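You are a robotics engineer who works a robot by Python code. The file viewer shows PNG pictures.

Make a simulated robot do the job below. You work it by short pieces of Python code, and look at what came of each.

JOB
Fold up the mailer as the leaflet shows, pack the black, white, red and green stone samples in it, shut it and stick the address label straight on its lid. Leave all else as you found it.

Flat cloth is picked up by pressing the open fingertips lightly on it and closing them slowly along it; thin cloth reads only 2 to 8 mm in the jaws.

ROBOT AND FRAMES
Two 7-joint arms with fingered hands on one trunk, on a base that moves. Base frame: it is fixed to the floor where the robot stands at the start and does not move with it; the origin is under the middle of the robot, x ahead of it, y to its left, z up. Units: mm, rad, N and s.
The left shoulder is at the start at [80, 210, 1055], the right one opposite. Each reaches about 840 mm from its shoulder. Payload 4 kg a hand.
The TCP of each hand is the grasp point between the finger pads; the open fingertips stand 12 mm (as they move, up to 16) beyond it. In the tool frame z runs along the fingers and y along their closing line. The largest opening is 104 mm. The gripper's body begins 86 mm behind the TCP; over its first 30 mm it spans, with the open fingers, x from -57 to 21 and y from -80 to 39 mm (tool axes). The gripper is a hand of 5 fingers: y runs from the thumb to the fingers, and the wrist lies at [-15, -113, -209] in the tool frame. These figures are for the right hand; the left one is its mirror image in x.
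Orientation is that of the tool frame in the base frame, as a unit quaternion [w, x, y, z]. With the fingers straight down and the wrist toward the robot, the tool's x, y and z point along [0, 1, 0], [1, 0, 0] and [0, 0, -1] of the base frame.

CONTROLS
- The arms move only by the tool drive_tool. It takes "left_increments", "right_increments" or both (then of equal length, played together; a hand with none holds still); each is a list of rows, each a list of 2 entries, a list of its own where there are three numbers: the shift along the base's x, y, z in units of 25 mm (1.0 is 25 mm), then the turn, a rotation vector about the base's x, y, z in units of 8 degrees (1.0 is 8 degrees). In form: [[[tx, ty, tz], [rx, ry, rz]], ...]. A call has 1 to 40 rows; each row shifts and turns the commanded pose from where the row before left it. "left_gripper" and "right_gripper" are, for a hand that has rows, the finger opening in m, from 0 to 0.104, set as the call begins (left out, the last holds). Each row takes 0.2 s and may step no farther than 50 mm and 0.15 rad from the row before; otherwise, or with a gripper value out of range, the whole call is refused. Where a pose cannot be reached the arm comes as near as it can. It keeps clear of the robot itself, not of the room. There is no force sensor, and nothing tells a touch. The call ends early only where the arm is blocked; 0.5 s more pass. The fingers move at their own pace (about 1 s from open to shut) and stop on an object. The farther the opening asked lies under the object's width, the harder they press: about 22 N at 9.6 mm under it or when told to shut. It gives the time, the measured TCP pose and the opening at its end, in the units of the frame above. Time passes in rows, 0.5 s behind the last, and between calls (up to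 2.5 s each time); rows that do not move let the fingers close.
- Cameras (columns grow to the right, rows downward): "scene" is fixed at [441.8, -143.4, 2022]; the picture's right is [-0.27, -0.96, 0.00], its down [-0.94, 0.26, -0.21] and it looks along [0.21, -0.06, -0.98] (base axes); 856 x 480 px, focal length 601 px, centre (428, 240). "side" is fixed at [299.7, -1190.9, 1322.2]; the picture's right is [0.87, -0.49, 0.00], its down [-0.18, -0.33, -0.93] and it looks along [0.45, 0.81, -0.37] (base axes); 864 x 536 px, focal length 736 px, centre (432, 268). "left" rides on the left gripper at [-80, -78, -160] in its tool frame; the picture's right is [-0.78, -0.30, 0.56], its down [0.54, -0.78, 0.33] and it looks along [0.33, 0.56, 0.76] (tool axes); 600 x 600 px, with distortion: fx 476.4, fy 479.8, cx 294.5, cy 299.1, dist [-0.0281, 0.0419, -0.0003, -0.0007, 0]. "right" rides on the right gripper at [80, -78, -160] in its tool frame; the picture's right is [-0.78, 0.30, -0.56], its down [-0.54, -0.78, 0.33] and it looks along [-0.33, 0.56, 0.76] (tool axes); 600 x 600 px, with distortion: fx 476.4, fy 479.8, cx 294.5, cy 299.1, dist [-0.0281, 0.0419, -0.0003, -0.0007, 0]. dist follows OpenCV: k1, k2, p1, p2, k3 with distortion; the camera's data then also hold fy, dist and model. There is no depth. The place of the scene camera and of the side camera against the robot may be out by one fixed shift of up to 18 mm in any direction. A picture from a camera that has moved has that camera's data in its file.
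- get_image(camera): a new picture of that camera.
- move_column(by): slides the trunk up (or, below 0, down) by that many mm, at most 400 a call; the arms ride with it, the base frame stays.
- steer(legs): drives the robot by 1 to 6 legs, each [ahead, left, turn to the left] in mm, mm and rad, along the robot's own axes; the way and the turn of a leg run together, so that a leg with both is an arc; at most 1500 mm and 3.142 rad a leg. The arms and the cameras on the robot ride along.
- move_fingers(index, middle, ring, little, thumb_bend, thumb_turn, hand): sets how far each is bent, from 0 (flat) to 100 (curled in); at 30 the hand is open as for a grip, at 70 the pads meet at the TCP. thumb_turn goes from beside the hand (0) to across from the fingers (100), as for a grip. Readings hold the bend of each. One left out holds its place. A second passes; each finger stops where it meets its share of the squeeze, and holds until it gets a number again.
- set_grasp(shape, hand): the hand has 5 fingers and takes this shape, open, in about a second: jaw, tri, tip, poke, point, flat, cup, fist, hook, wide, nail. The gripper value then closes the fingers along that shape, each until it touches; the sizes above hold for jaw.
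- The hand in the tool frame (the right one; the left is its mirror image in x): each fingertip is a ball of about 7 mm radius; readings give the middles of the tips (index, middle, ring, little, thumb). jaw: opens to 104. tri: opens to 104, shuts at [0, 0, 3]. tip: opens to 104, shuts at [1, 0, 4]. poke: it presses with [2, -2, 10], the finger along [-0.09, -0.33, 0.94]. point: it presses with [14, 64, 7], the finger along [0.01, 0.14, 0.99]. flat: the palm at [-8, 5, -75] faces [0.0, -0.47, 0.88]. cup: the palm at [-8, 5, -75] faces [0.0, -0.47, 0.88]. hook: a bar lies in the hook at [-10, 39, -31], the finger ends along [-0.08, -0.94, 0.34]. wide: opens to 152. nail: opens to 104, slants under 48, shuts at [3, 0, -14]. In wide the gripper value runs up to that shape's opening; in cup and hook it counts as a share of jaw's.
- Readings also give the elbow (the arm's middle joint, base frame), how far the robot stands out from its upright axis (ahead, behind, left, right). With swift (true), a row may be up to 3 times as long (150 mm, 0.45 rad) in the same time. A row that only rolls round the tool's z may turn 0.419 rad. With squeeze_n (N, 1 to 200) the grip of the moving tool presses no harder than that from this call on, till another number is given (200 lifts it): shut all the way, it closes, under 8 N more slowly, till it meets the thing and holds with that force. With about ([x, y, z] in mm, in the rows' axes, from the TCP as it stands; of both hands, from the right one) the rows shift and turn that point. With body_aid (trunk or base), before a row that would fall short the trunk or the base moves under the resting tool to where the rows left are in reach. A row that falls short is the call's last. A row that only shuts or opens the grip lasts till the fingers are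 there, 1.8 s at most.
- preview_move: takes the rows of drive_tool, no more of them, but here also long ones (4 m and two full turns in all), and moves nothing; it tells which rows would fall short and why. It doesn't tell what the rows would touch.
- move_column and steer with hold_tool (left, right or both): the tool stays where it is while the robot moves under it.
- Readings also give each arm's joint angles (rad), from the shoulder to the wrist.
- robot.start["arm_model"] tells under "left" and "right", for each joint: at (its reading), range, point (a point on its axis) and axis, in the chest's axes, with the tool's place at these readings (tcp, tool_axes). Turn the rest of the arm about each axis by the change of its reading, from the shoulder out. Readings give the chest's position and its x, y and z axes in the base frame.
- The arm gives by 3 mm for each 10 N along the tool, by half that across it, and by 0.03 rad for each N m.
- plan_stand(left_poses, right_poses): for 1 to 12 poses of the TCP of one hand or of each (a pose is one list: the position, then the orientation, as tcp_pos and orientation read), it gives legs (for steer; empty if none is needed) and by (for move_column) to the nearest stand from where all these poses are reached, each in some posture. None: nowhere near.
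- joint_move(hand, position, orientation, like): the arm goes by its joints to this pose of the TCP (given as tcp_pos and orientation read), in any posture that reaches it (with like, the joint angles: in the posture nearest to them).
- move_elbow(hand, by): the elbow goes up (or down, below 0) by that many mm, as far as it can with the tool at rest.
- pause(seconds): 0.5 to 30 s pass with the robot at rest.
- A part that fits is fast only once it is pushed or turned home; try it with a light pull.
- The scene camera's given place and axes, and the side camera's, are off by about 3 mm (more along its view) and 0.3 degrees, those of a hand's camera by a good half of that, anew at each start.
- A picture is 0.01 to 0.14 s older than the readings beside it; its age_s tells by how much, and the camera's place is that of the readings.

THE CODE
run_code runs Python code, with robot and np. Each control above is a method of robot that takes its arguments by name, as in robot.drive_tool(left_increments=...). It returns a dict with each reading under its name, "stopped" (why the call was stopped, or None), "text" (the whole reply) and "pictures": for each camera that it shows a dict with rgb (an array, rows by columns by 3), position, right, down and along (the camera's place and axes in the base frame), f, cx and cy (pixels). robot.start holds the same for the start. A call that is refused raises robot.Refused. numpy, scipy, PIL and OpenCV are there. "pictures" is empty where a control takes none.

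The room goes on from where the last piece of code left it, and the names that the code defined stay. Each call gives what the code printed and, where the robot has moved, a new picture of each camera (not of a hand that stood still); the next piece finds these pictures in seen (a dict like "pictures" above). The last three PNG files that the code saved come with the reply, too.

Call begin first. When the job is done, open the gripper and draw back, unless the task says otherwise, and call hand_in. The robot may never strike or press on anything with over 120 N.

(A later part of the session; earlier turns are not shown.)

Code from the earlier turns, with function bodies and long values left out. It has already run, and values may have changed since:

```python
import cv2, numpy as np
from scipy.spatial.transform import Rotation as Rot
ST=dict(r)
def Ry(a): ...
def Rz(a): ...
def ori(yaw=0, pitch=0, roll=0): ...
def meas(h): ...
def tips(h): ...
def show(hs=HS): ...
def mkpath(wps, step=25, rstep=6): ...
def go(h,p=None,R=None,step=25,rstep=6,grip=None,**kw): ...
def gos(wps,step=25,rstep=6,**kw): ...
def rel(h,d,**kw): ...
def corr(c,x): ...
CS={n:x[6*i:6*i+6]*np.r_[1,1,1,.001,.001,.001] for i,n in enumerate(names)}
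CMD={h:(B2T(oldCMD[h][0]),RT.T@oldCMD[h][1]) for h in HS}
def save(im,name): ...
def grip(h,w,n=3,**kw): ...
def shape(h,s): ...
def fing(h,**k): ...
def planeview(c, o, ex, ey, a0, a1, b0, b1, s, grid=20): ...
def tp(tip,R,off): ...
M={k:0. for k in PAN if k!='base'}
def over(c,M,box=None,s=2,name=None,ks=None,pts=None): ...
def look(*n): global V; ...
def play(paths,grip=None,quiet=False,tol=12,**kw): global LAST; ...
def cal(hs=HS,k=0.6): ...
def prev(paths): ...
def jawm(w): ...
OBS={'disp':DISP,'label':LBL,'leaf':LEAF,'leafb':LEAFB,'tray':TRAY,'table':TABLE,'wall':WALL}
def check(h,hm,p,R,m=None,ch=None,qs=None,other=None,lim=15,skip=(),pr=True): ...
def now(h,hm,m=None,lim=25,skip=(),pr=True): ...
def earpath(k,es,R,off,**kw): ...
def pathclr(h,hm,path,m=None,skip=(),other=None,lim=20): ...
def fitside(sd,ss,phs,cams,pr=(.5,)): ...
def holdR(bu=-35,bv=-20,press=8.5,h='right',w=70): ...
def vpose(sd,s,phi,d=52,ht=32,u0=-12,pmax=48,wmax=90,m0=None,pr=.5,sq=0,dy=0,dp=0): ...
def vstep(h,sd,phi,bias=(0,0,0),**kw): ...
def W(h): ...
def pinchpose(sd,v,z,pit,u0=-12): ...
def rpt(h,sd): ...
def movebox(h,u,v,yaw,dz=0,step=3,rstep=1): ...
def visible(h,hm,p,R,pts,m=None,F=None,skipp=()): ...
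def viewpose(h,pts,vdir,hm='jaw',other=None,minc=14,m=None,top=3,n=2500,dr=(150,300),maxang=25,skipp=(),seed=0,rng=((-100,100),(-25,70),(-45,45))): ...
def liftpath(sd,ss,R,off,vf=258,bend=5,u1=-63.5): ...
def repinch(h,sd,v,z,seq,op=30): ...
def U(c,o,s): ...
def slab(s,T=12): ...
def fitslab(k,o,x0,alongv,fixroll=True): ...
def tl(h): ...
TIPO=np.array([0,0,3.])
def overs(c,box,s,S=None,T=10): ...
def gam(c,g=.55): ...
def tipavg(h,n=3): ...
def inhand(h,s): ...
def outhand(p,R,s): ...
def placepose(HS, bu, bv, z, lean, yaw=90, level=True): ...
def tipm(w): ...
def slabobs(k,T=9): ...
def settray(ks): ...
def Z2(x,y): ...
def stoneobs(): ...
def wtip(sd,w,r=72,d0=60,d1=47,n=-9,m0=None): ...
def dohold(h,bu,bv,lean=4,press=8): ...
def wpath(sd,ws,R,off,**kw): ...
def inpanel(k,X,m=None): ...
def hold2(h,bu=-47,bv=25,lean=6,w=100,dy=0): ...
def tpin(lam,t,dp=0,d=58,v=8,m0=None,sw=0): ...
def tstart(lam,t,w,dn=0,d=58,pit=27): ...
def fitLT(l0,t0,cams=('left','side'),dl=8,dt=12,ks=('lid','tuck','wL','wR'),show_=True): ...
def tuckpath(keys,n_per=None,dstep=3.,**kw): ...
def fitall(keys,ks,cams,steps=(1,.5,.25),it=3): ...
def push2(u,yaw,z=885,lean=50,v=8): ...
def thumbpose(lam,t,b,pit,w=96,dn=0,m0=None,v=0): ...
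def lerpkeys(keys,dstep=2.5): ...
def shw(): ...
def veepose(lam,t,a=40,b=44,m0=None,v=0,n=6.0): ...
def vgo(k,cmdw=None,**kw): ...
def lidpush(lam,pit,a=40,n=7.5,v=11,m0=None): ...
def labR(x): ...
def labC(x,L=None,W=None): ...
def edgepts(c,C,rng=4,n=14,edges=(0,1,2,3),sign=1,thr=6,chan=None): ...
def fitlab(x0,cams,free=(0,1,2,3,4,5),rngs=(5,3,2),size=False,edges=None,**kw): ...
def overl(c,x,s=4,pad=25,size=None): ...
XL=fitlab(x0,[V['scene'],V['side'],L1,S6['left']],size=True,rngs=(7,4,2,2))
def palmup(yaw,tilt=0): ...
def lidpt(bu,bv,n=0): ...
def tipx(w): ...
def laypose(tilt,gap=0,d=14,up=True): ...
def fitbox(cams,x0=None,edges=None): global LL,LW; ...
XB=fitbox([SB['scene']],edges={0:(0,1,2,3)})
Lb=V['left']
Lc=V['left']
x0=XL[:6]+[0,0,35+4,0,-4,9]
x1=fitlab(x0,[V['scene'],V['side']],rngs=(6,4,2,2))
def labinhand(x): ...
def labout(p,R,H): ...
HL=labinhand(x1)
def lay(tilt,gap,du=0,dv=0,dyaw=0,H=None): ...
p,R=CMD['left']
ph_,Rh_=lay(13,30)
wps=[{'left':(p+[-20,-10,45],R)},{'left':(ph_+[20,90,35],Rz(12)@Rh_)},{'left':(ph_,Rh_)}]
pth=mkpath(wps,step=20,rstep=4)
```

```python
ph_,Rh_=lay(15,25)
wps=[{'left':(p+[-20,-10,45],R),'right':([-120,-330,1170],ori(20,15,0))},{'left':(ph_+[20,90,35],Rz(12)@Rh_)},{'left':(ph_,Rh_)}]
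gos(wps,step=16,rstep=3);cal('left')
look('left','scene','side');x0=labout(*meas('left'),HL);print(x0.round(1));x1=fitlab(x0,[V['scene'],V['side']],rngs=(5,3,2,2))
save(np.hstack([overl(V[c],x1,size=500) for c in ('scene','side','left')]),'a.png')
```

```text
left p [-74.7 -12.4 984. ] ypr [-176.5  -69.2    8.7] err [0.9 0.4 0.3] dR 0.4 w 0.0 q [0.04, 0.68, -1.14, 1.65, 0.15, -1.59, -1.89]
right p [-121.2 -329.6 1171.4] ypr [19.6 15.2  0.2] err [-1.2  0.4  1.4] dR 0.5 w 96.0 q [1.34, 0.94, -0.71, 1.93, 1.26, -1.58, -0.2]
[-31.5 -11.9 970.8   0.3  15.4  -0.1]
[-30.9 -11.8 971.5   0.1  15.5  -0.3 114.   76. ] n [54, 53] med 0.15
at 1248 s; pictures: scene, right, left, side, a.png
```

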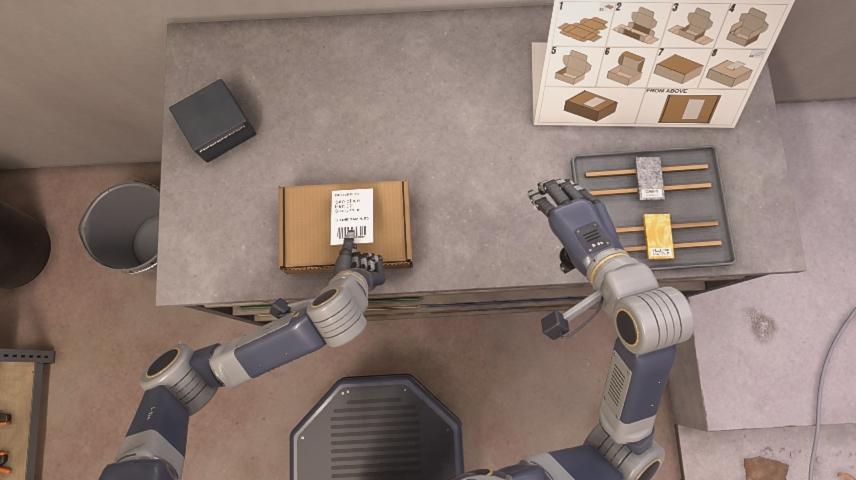

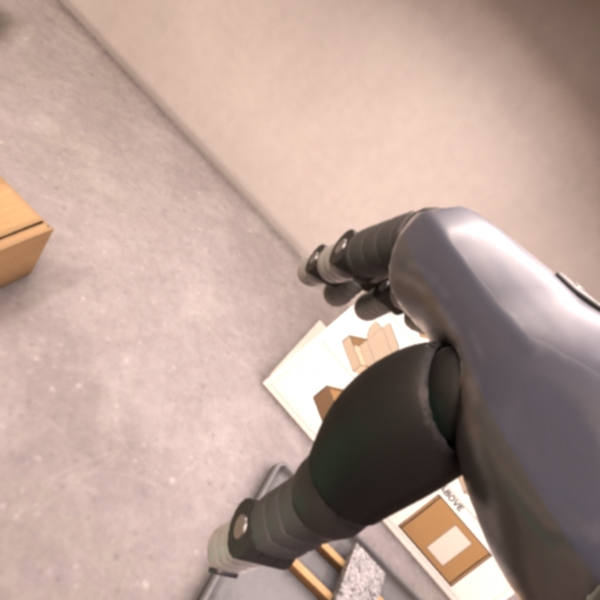

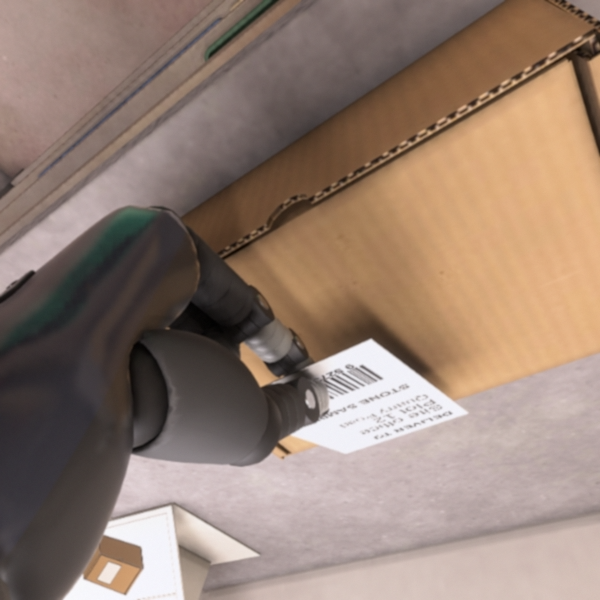

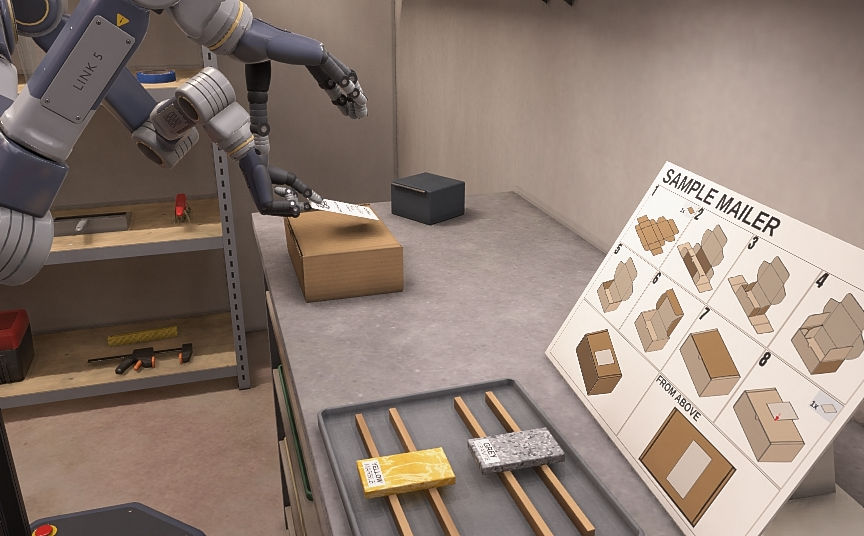

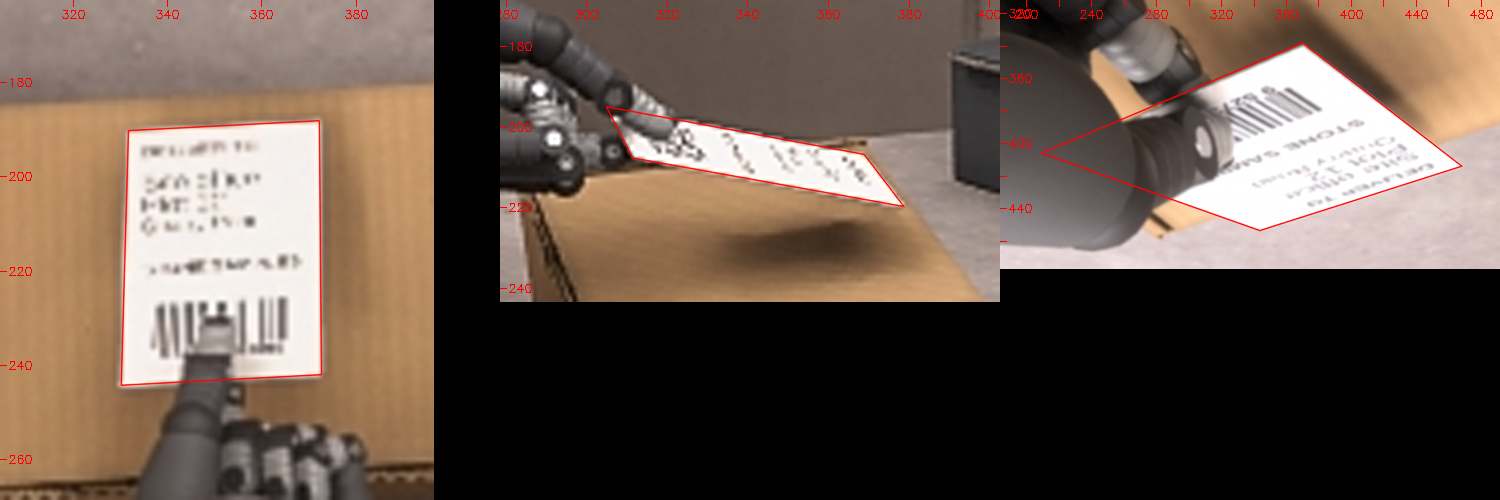

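```python
HL=labinhand(x1)
def pinpose(h_,bu=48,w=38,lean=0,bv=-20):
    R=Rz(M['yaw'])@Ry(-lean)@ori(90,0,0);return tp(lidpt(bu,bv,7.3+h_),R,TIPO),R
pl4,Rl4=lay(15,4);lb,_=check('left',tipx(0),pl4,Rl4,qs=np.array(ST['left_joint angles']),lim=15)
for lean in (0,10): check('right',tipx(38),*pinpose(3,lean=lean),other=lb,lim=60,skip=(('lid','td'),('lid','f0d')))
go('left',pl4,Rl4,step=4,rstep=1);cal('left')
shape('right','tip')
pp_,Rp_=pinpose(22,lean=5)
wps=[{'right':(pp_+[-10,-130,90],Rz(-20)@Rp_)},{'right':(pp_+[0,0,45],Rp_)},{'right':(pp_,Rp_)}];pth=mkpath(wps);prev(pth);pathclr('right',tipx(60),pth['right'],other=now('left',tipx(0)),lim=60)
```

```text
left [-76. -13. 962.] ik 0 [0.1, 0.6, -1.2, 1.6, 0.1, -1.5, -1.9] F/f0p:9 tuck/f0m:15 lid/f0m:15
right [ 14. -12. 944.] ik 0 [0.2, 1.0, -0.8, 0.8, 1.3, -1.4, -1.3] lid/f0m:14 B/td:26 wR/td:57
right [ 13. -12. 944.] ik 0 [0.3, 1.0, -0.9, 1.0, 1.2, -1.3, -1.2] lid/f0m:14 B/td:26 wR/td:57
left p [-74.7 -11.8 959.4] ypr [-176.4  -69.7    8.7] err [ 0.8  1.1 -2.5] dR 0.2 w 0.0 q [0.06, 0.63, -1.18, 1.62, 0.1, -1.52, -1.88]
every row is in reach
right fingertips at the last pose, as now bent (base frame): [[798.0, -26.0, 961.0], [789.0, -89.0, 1009.0], [804.0, -96.0, 1016.0], [815.0, -98.0, 1024.0], [773.0, -142.0, 962.0]]
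left now: F/f0p:7 tuck/f0m:12 lid/f0m:12
right 19 rows: lid/f0d@18:21 B/td@18:36 wR/td@18:53 rR/td@18:57 pR/td@18:57
at 1253 s; pictures: scene, right, left, side
```

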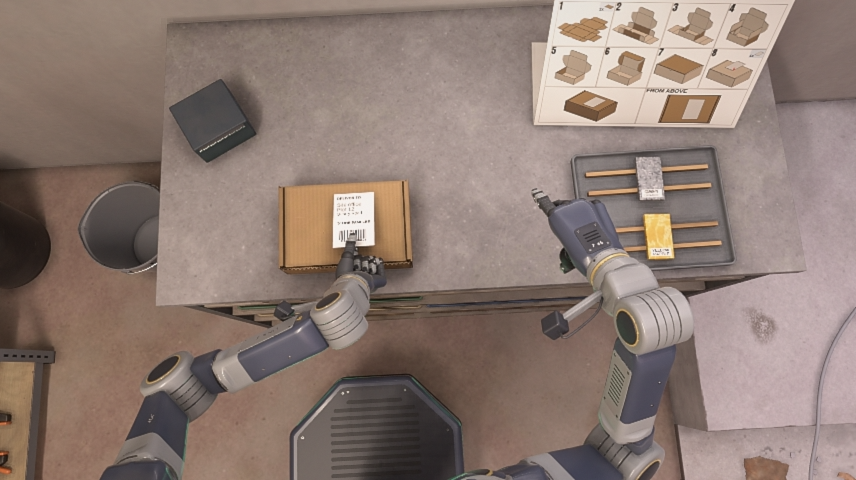

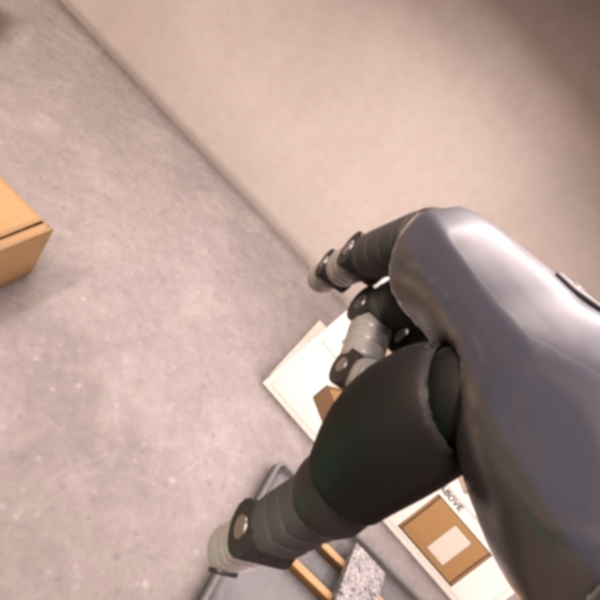

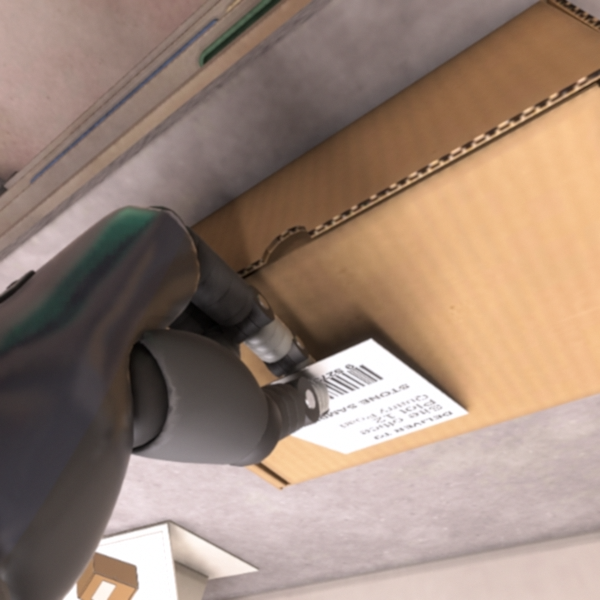

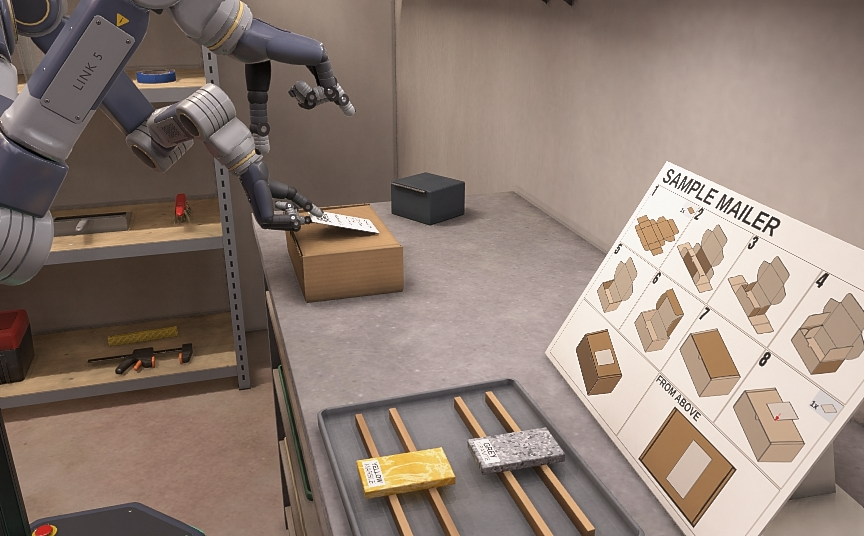

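```python
look('left','scene','side');x0=labout(*meas('left'),HL);x1=fitlab(x0,[V['scene'],V['side']],rngs=(3,2,2));XB2=fitbox([V['scene']],edges={0:(0,1,2)})
C=labC(x1);print(x0.round(1));print(((C-[XB[0],XB[1],0])@Rz(XB[3])).round(1),lidpt(57.7,-20))
play(pth,grip={'right':38});cal('right');show(['left'])
look('left','scene','side','right');print(tips('right')[[0,4]],tips('right')[[0,4]].mean(0)-lidpt(48,-20,7.3))
save(np.hstack([overl(V[c],x1,size=700) for c in ('right','left')]),'a.png')
```

```text
[-31.2 -11.9 948.6   0.3  15.   -0.2 114.   76. ] n [55, 50] med 0.13
numpy/_core/fromnumeric.py:3860: RuntimeWarning: Mean of empty slice.
  return _methods._mean(a, axis=axis, dtype=dtype,
numpy/_core/_methods.py:144: RuntimeWarning: invalid value encountered in scalar divide
  ret = ret.dtype.type(ret / rcount)
[ 159.8    8.8  931.     0.3    0.     0.  -229.8  249.4] n [0] med nan
[-31.  -11.3 947.3   0.2  15.1  -0.3]
[[-53.4  18.3 963.1]
 [ 56.7  18.3 933.7]
 [ 56.8 -57.7 934. ]
 [-53.3 -57.7 963.5]] [ 23.5 -11.9 930.8]
right p [ 13.1 -10.8 962. ] ypr [90.1  0.2 -4.8] err [ 0.4  1.2 -0.7] dR 0.3 w 36.2 q [0.28, 1.05, -1.0, 0.94, 1.38, -1.3, -1.18]
left p [-74.7 -11.3 959.5] ypr [-176.5  -69.6    8.8] err [ 0.3  0.9 -0.9] dR 0.2 w 0.0 q [0.06, 0.63, -1.18, 1.62, 0.1, -1.52, -1.88]
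Traceback (most recent call last):
  File "code235", line 4, in <module>
    look('left','scene','side','right');print(tips('right')[[0,4]],tips('right')[[0,4]].mean(0)-lidpt(48,-20,7.3))
    ~~~~^^^^^^^^^^^^^^^^^^^^^^^^^^^^^^^
  File "code26", line 92, in look
    V={k:G(k) for k in (n or names)};return V
         ~^^^
  File "code11", line 7, in G
    def G(n): return C(n,img(n))
                     ~^^^^^^^^^^
TypeError: 'numpy.ndarray' object is not callable
at 1261 s; pictures: scene, right, side
```

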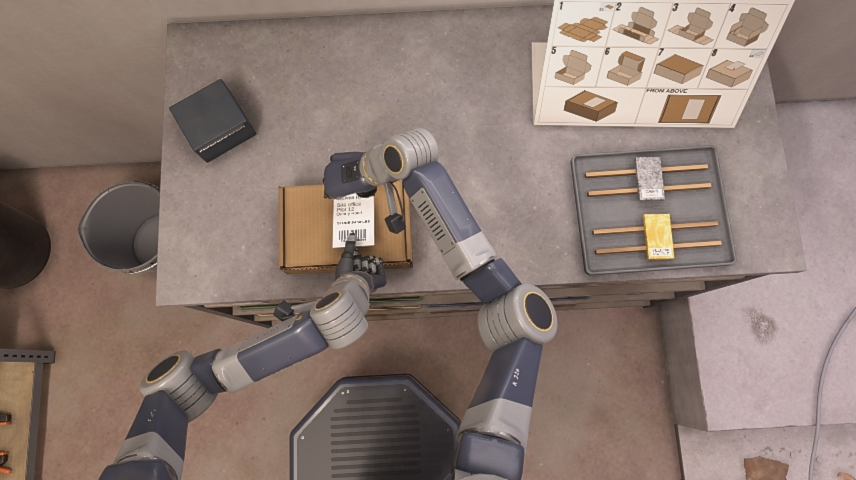

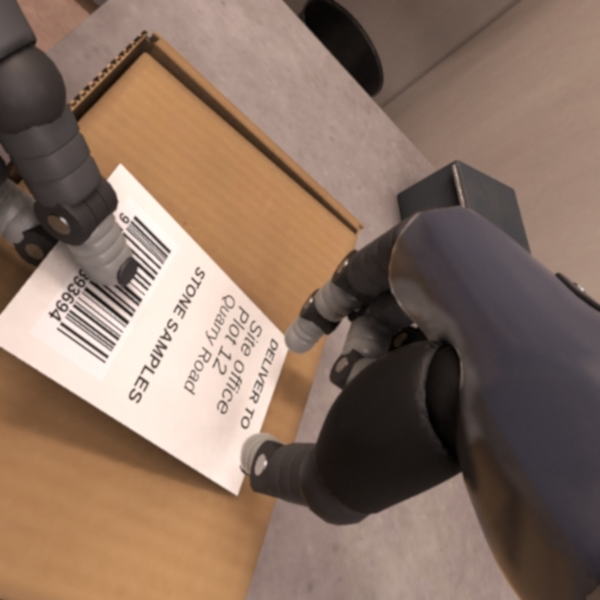

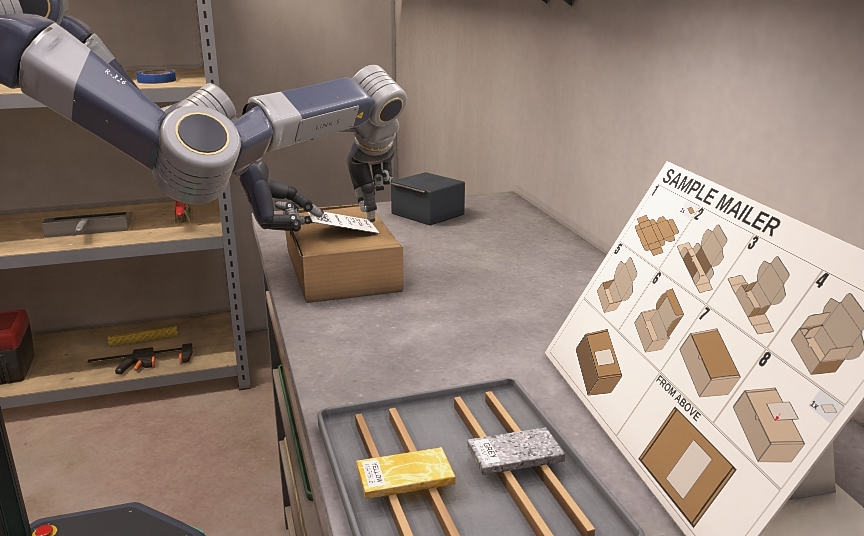

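```python
def C(n,c=None): return corr(c if c is not None else seen[n],CS[n])
cal('left');rel('left',[0,0,-3.5],step=1.2)
t=tips('right')[[0,4]];print(t);tgt=lidpt(47.5,-20,7.3+2.6)
rel('right',tgt-t.mean(0)+[0,0,5],step=4,quiet=True);cal('right');t=tips('right')[[0,4]]
look('left','right');A_=dict(V)
rel('right',tgt-t.mean(0)+[0,0,-2],step=1.5);print(tips('right')[[0,4]],tgt)
look('left','scene','side','right')
save(np.hstack([over(A_['right'],None,(0,140,400,540),2),over(V['right'],None,(0,140,400,540),2)]),'a.png');save(np.hstack([over(A_['left'],None,(240,290,540,520),2.7),over(V['left'],None,(240,290,540,520),2.7)]),'b.png')
```

```text
left p [-75.3 -12.5 957. ] ypr [-176.5  -69.6    8.8] err [-0.4 -0.9  0.6] dR 0.1 w 0.0 q [0.06, 0.63, -1.18, 1.61, 0.1, -1.51, -1.87]
[[ 12.8  15.  958.4]
 [ 13.4 -38.3 958.5]]
right p [ 13.  -12.  946.5] ypr [90.1 -0.  -5.1] err [-0.5 -0.8  4.8] dR 0.2 w 38.2 q [0.28, 1.04, -1.03, 0.91, 1.4, -1.26, -1.21]
[[ 13.1  13.8 942.8]
 [ 12.3 -39.4 943.7]] [ 13.  -12.  940.3]
at 1264 s; pictures: scene, right, left, side, a.png, b.png
```

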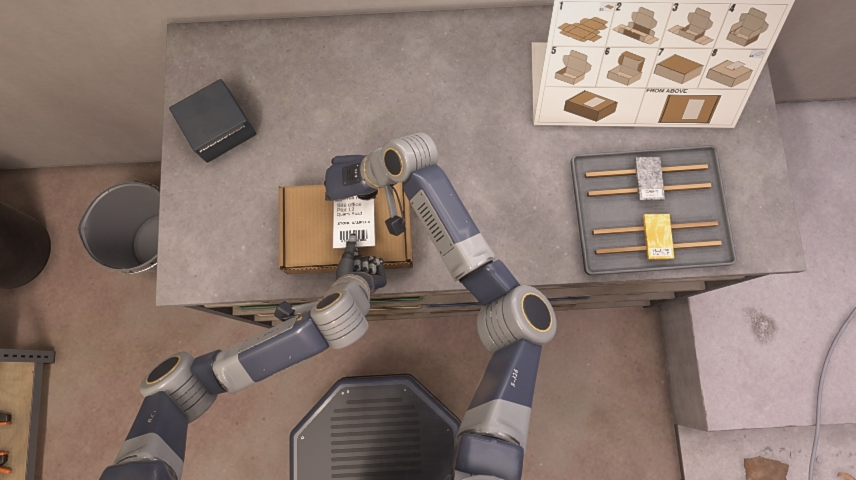

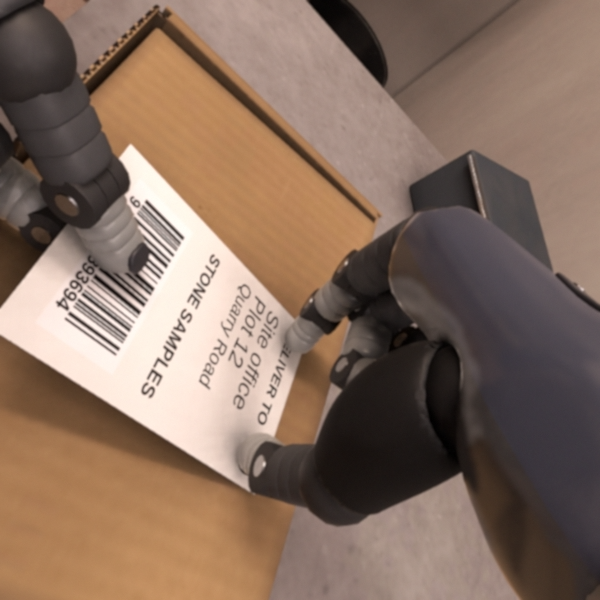

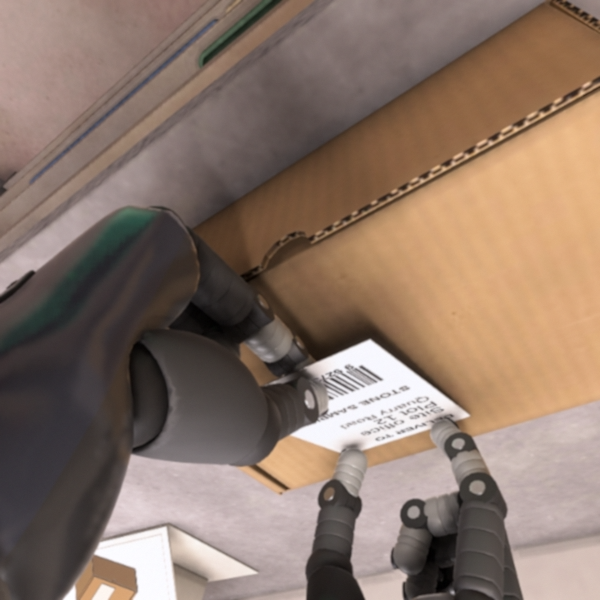

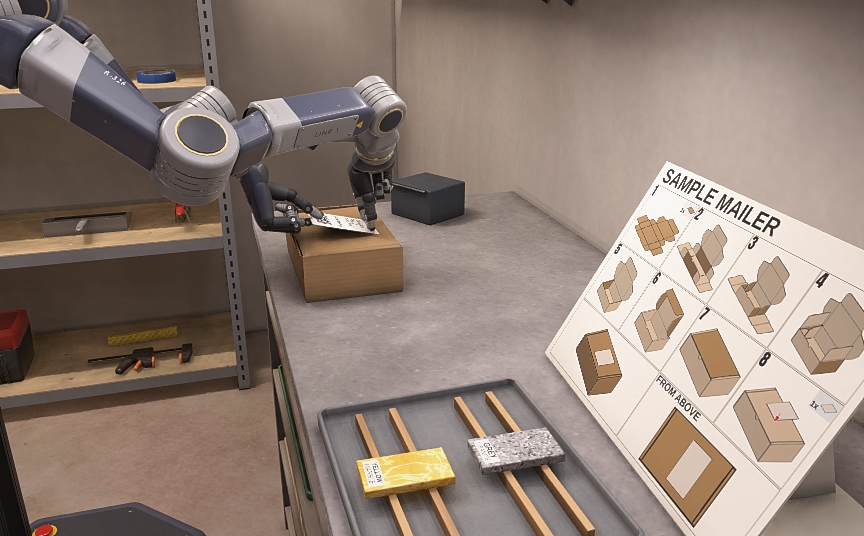

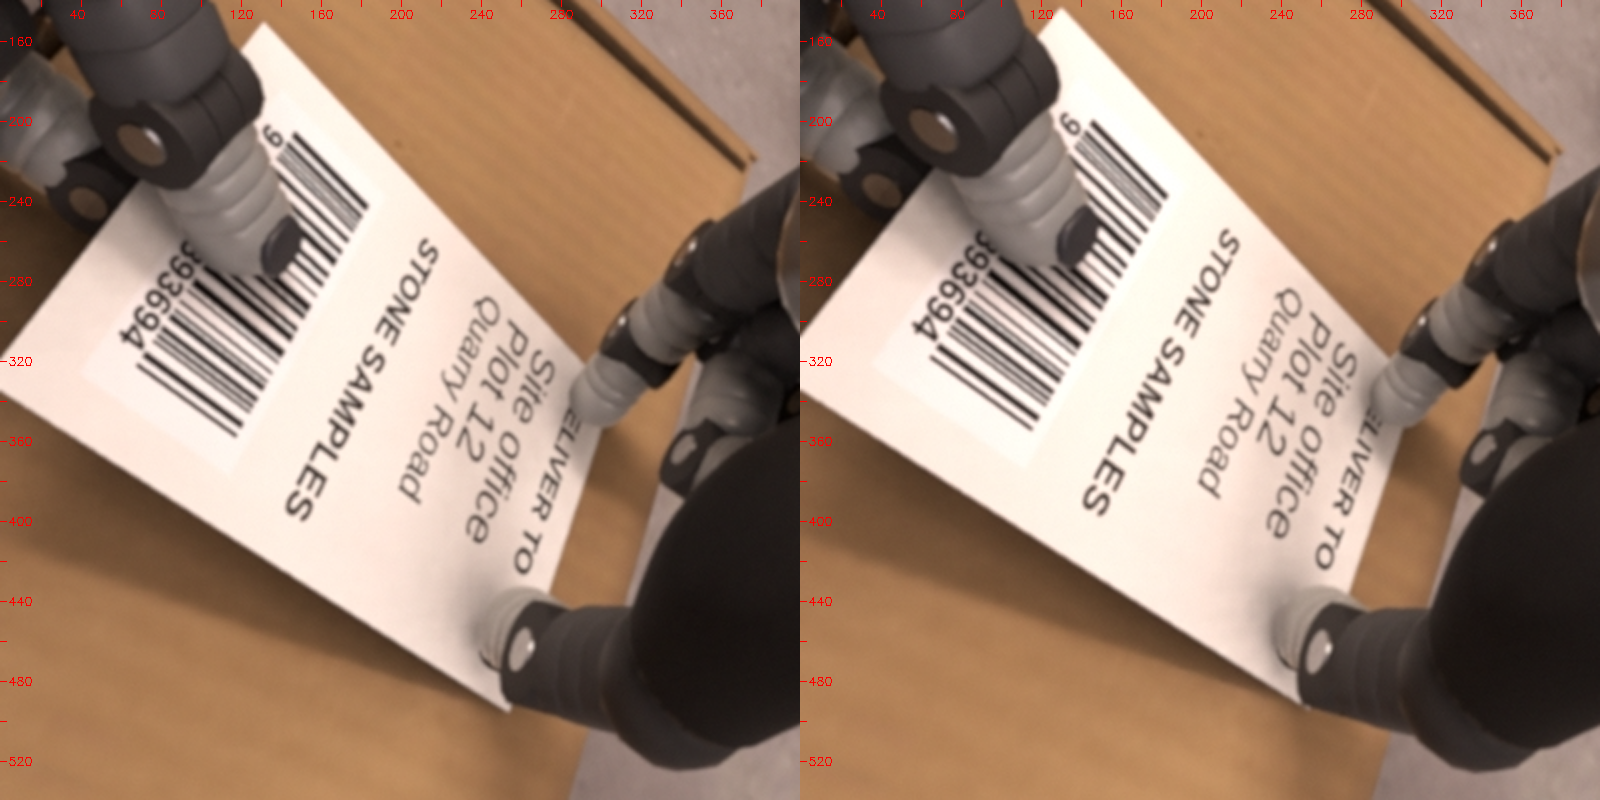

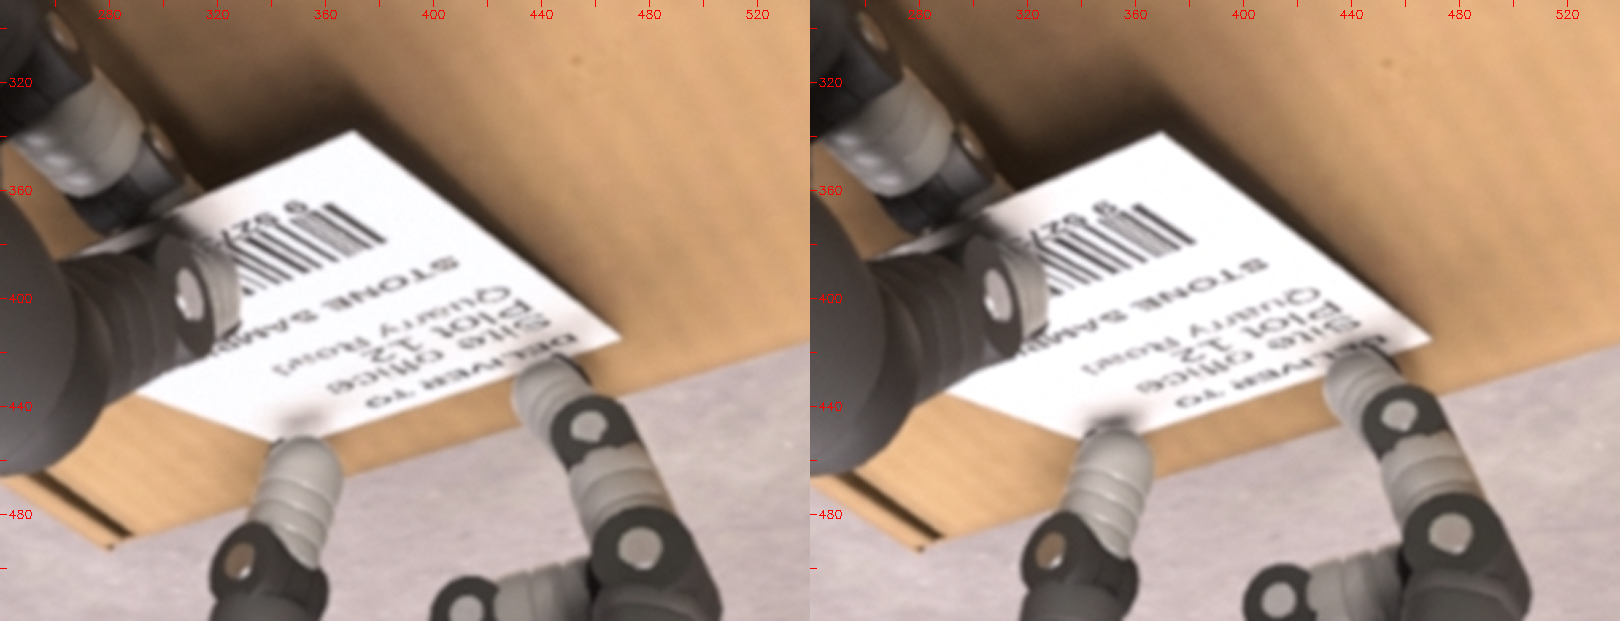

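```python
print(ST['left_bend'])
fing('left',thumb_bend=50);print(ST['left_bend'],tl('left').round(1));show()
look('left','scene','side','right');now('left',tipx(0))
save(np.hstack([over(V['right'],None,(0,100,400,540),1.6)[:700],over(V['left'],None,(240,290,540,520),704/230)[:700]]),'a.png')
```

```text
[70.0, 100.0, 100.0, 100.0, 70.0, 100.0]
[68.0, 100.0, 100.0, 100.0, 54.0, 100.0] [[ -1.9   3.7   4.5]
 [  9.2  -2.5 -57.7]
 [ 24.8  -4.2 -64.7]
 [ 37.4  -5.  -70.2]
 [  3.5 -31.4   2.9]]
left p [-77.  -12.4 956.9] ypr [-176.4  -69.6    8.8] err [-2.1 -0.7  0.5] dR 0.2 w 21.2 q [0.06, 0.63, -1.18, 1.61, 0.1, -1.51, -1.88]
right p [ 13.  -12.  946.7] ypr [90.2 -0.2 -5.1] err [-0.5 -0.8  5. ] dR 0.3 w 39.0 q [0.28, 1.04, -1.03, 0.91, 1.39, -1.26, -1.21]
left now: F/f0p:4 lid/f0m:10 tuck/f0m:10
at 1266 s; pictures: scene, left, side, a.png
```

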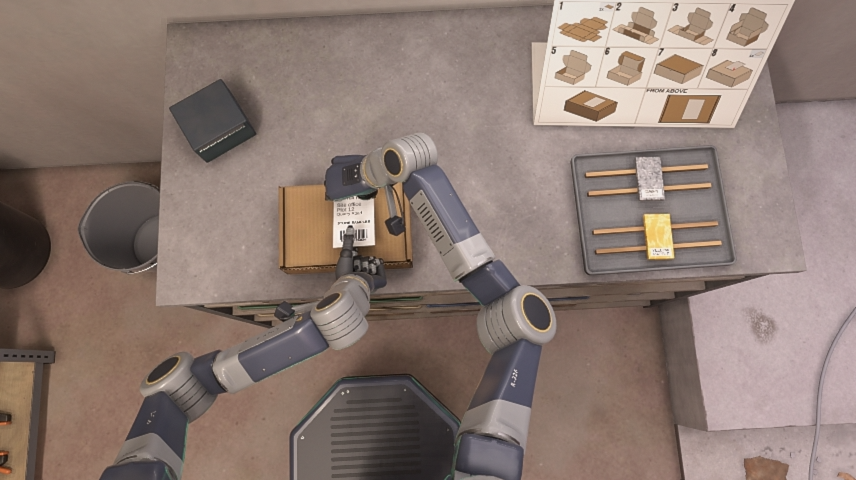

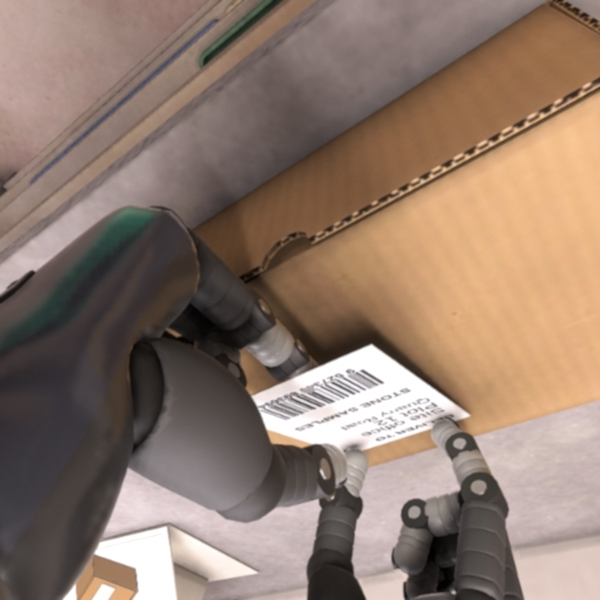

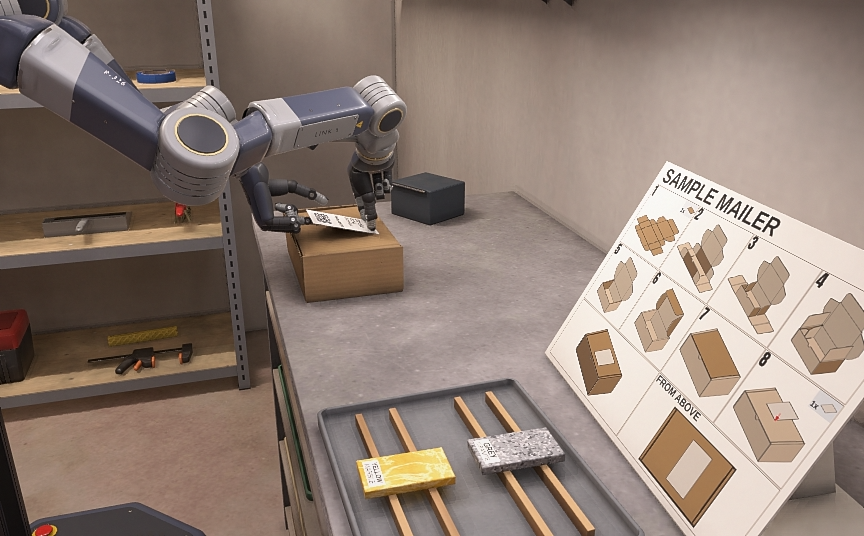

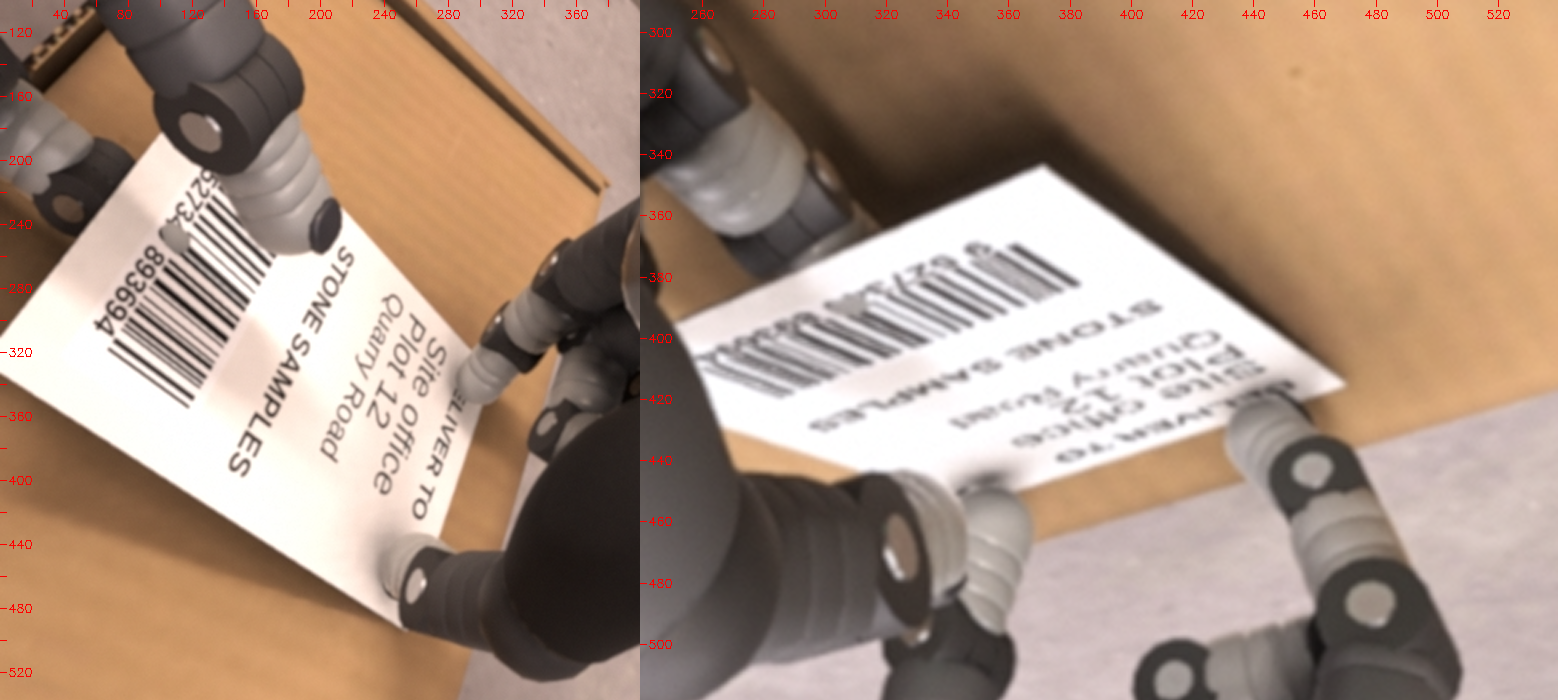

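```python
rel('left',[-12,0,-1],step=1.5,quiet=True);look('right','left');A_=dict(V)
rel('left',[-18,0,0],step=1.5);show(['right'])
look('left','scene','side','right')
save(np.hstack([over(A_['right'],None,(0,100,400,540),1.7),over(V['right'],None,(0,100,400,540),1.7)]),'a.png')
```

```text
left p [-103.7  -11.6  955.5] ypr [-176.7  -69.6    8.9] err [1.1 0.1 0.1] dR 0.4 w 21.5 q [0.08, 0.57, -1.23, 1.7, 0.04, -1.56, -1.84]
right p [ 13.  -11.5 942.5] ypr [90.1  0.2 -4.9] err [-0.5 -0.3  0.8] dR 0.1 w 40.6 q [0.28, 1.04, -1.03, 0.9, 1.4, -1.26, -1.22]
at 1271 s; pictures: scene, right, left, side, a.png
```

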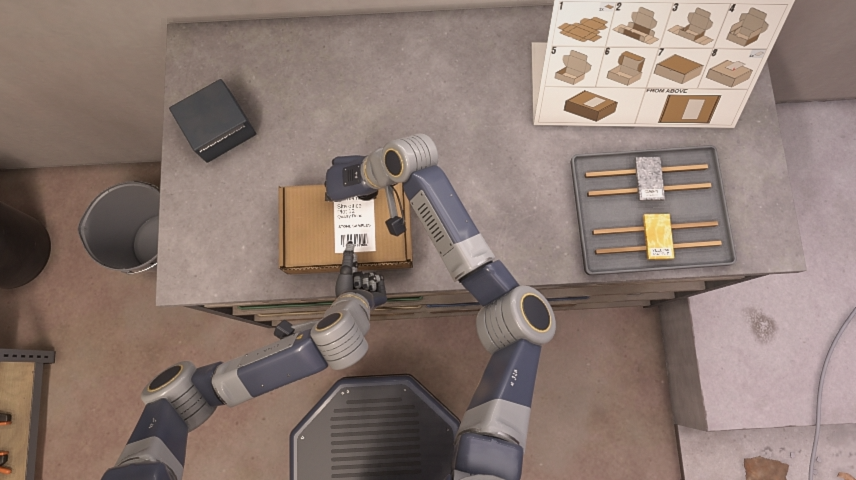

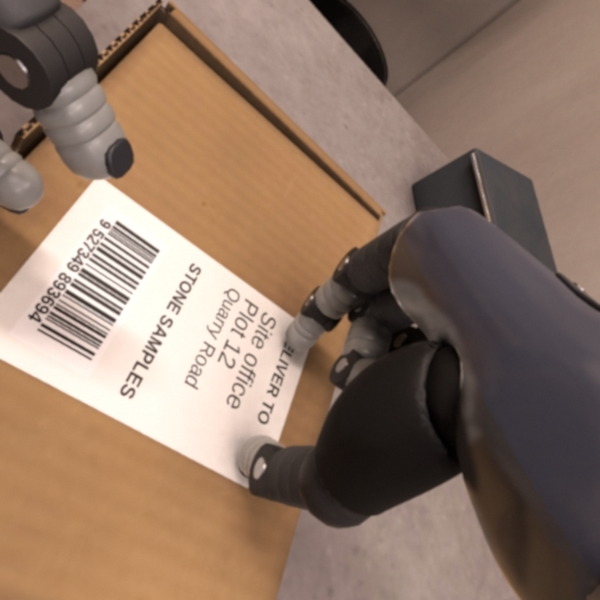

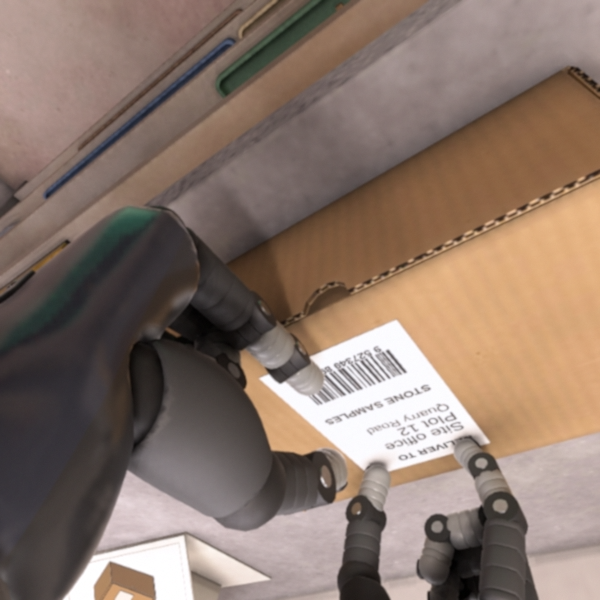

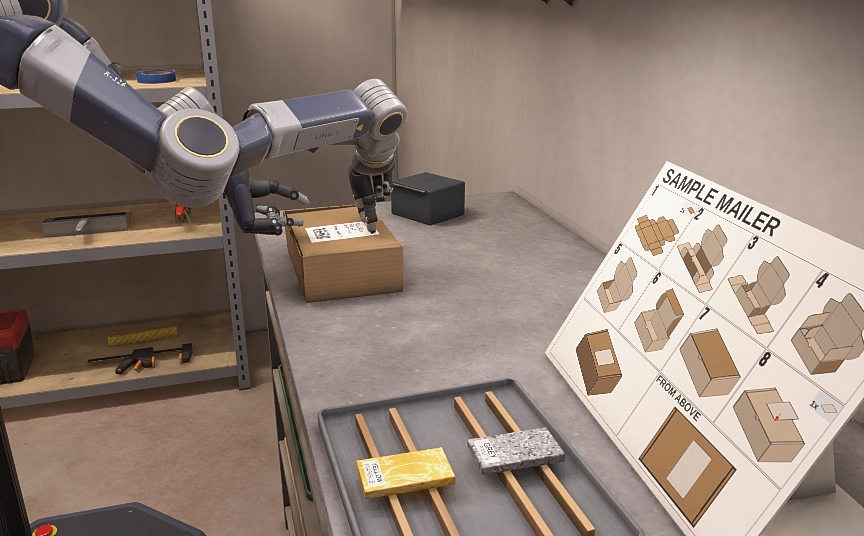

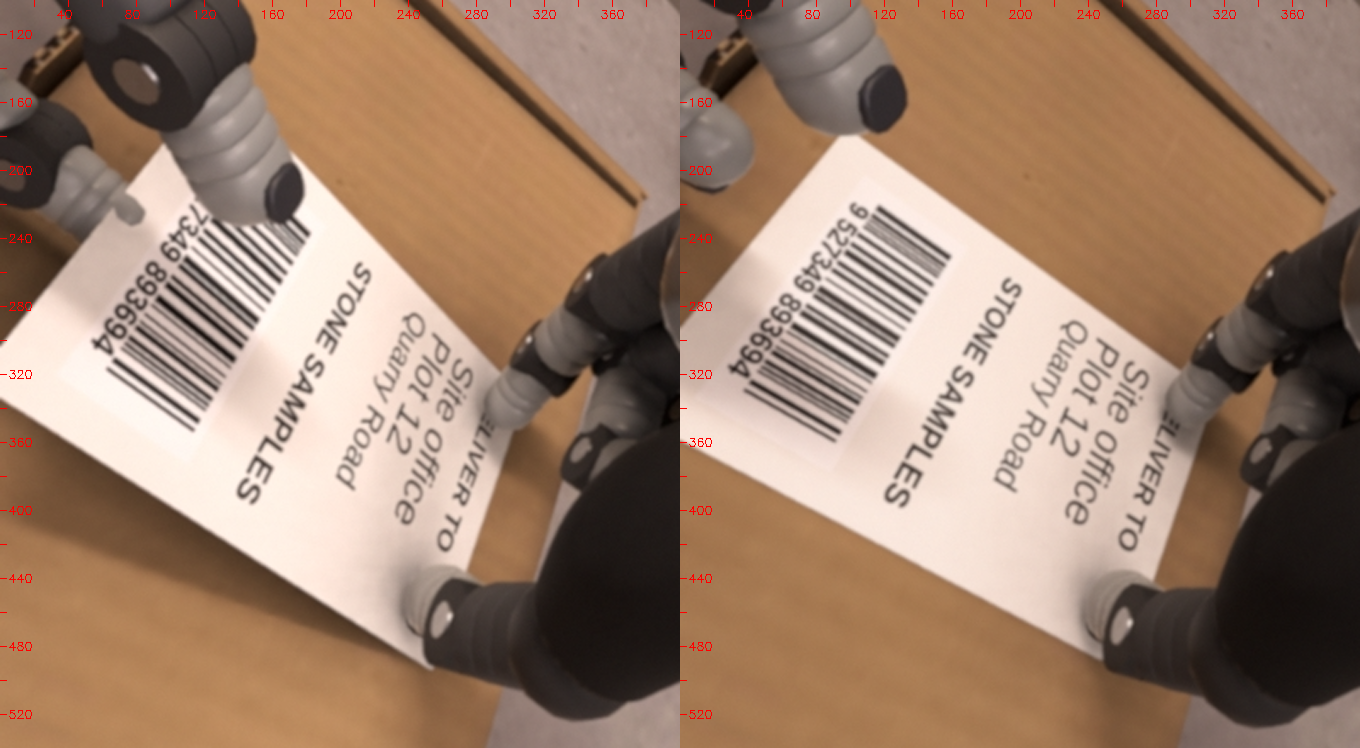

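```python
rel('left',[-30,0,15],step=10,quiet=True);rel('left',[0,170,60],quiet=True)
rel('right',[0,0,12],step=3,quiet=True);rel('right',[-20,-140,70],quiet=True)
look('scene','side','right','left')
def measlab():
    xb=fitbox([V['scene']]);x=fitlab(np.array([xb[0],xb[1]-20,929.5,xb[3],-1.7,0]),[V['scene'],V['side']],rngs=(4,2,2))
    print('label on lid: du %.1f dv %.1f dyaw %.2f'%(*((x[:3]-xb[:3])@Rz(xb[3]))[:2],x[3]-xb[3]));return xb,x
xb,xl=measlab()
save(planeview(V['scene'],[xb[0],xb[1],930],Rz(xb[3])@[0,-1,0],Rz(xb[3])@[-1,0,0],-150,150,-105,105,4,grid=20),'a.png')
```

```text
[-33.1   7.6 931.    0.4   0.    0.  156.  249.4] n [54] med 0.05
[-32.7 -11.1 929.8   0.2  -2.1   0.4 114.   76. ] n [56, 56] med 0.11
label on lid: du 0.3 dv -18.7 dyaw -0.15
at 1277 s; pictures: scene, right, left, side, a.png
```

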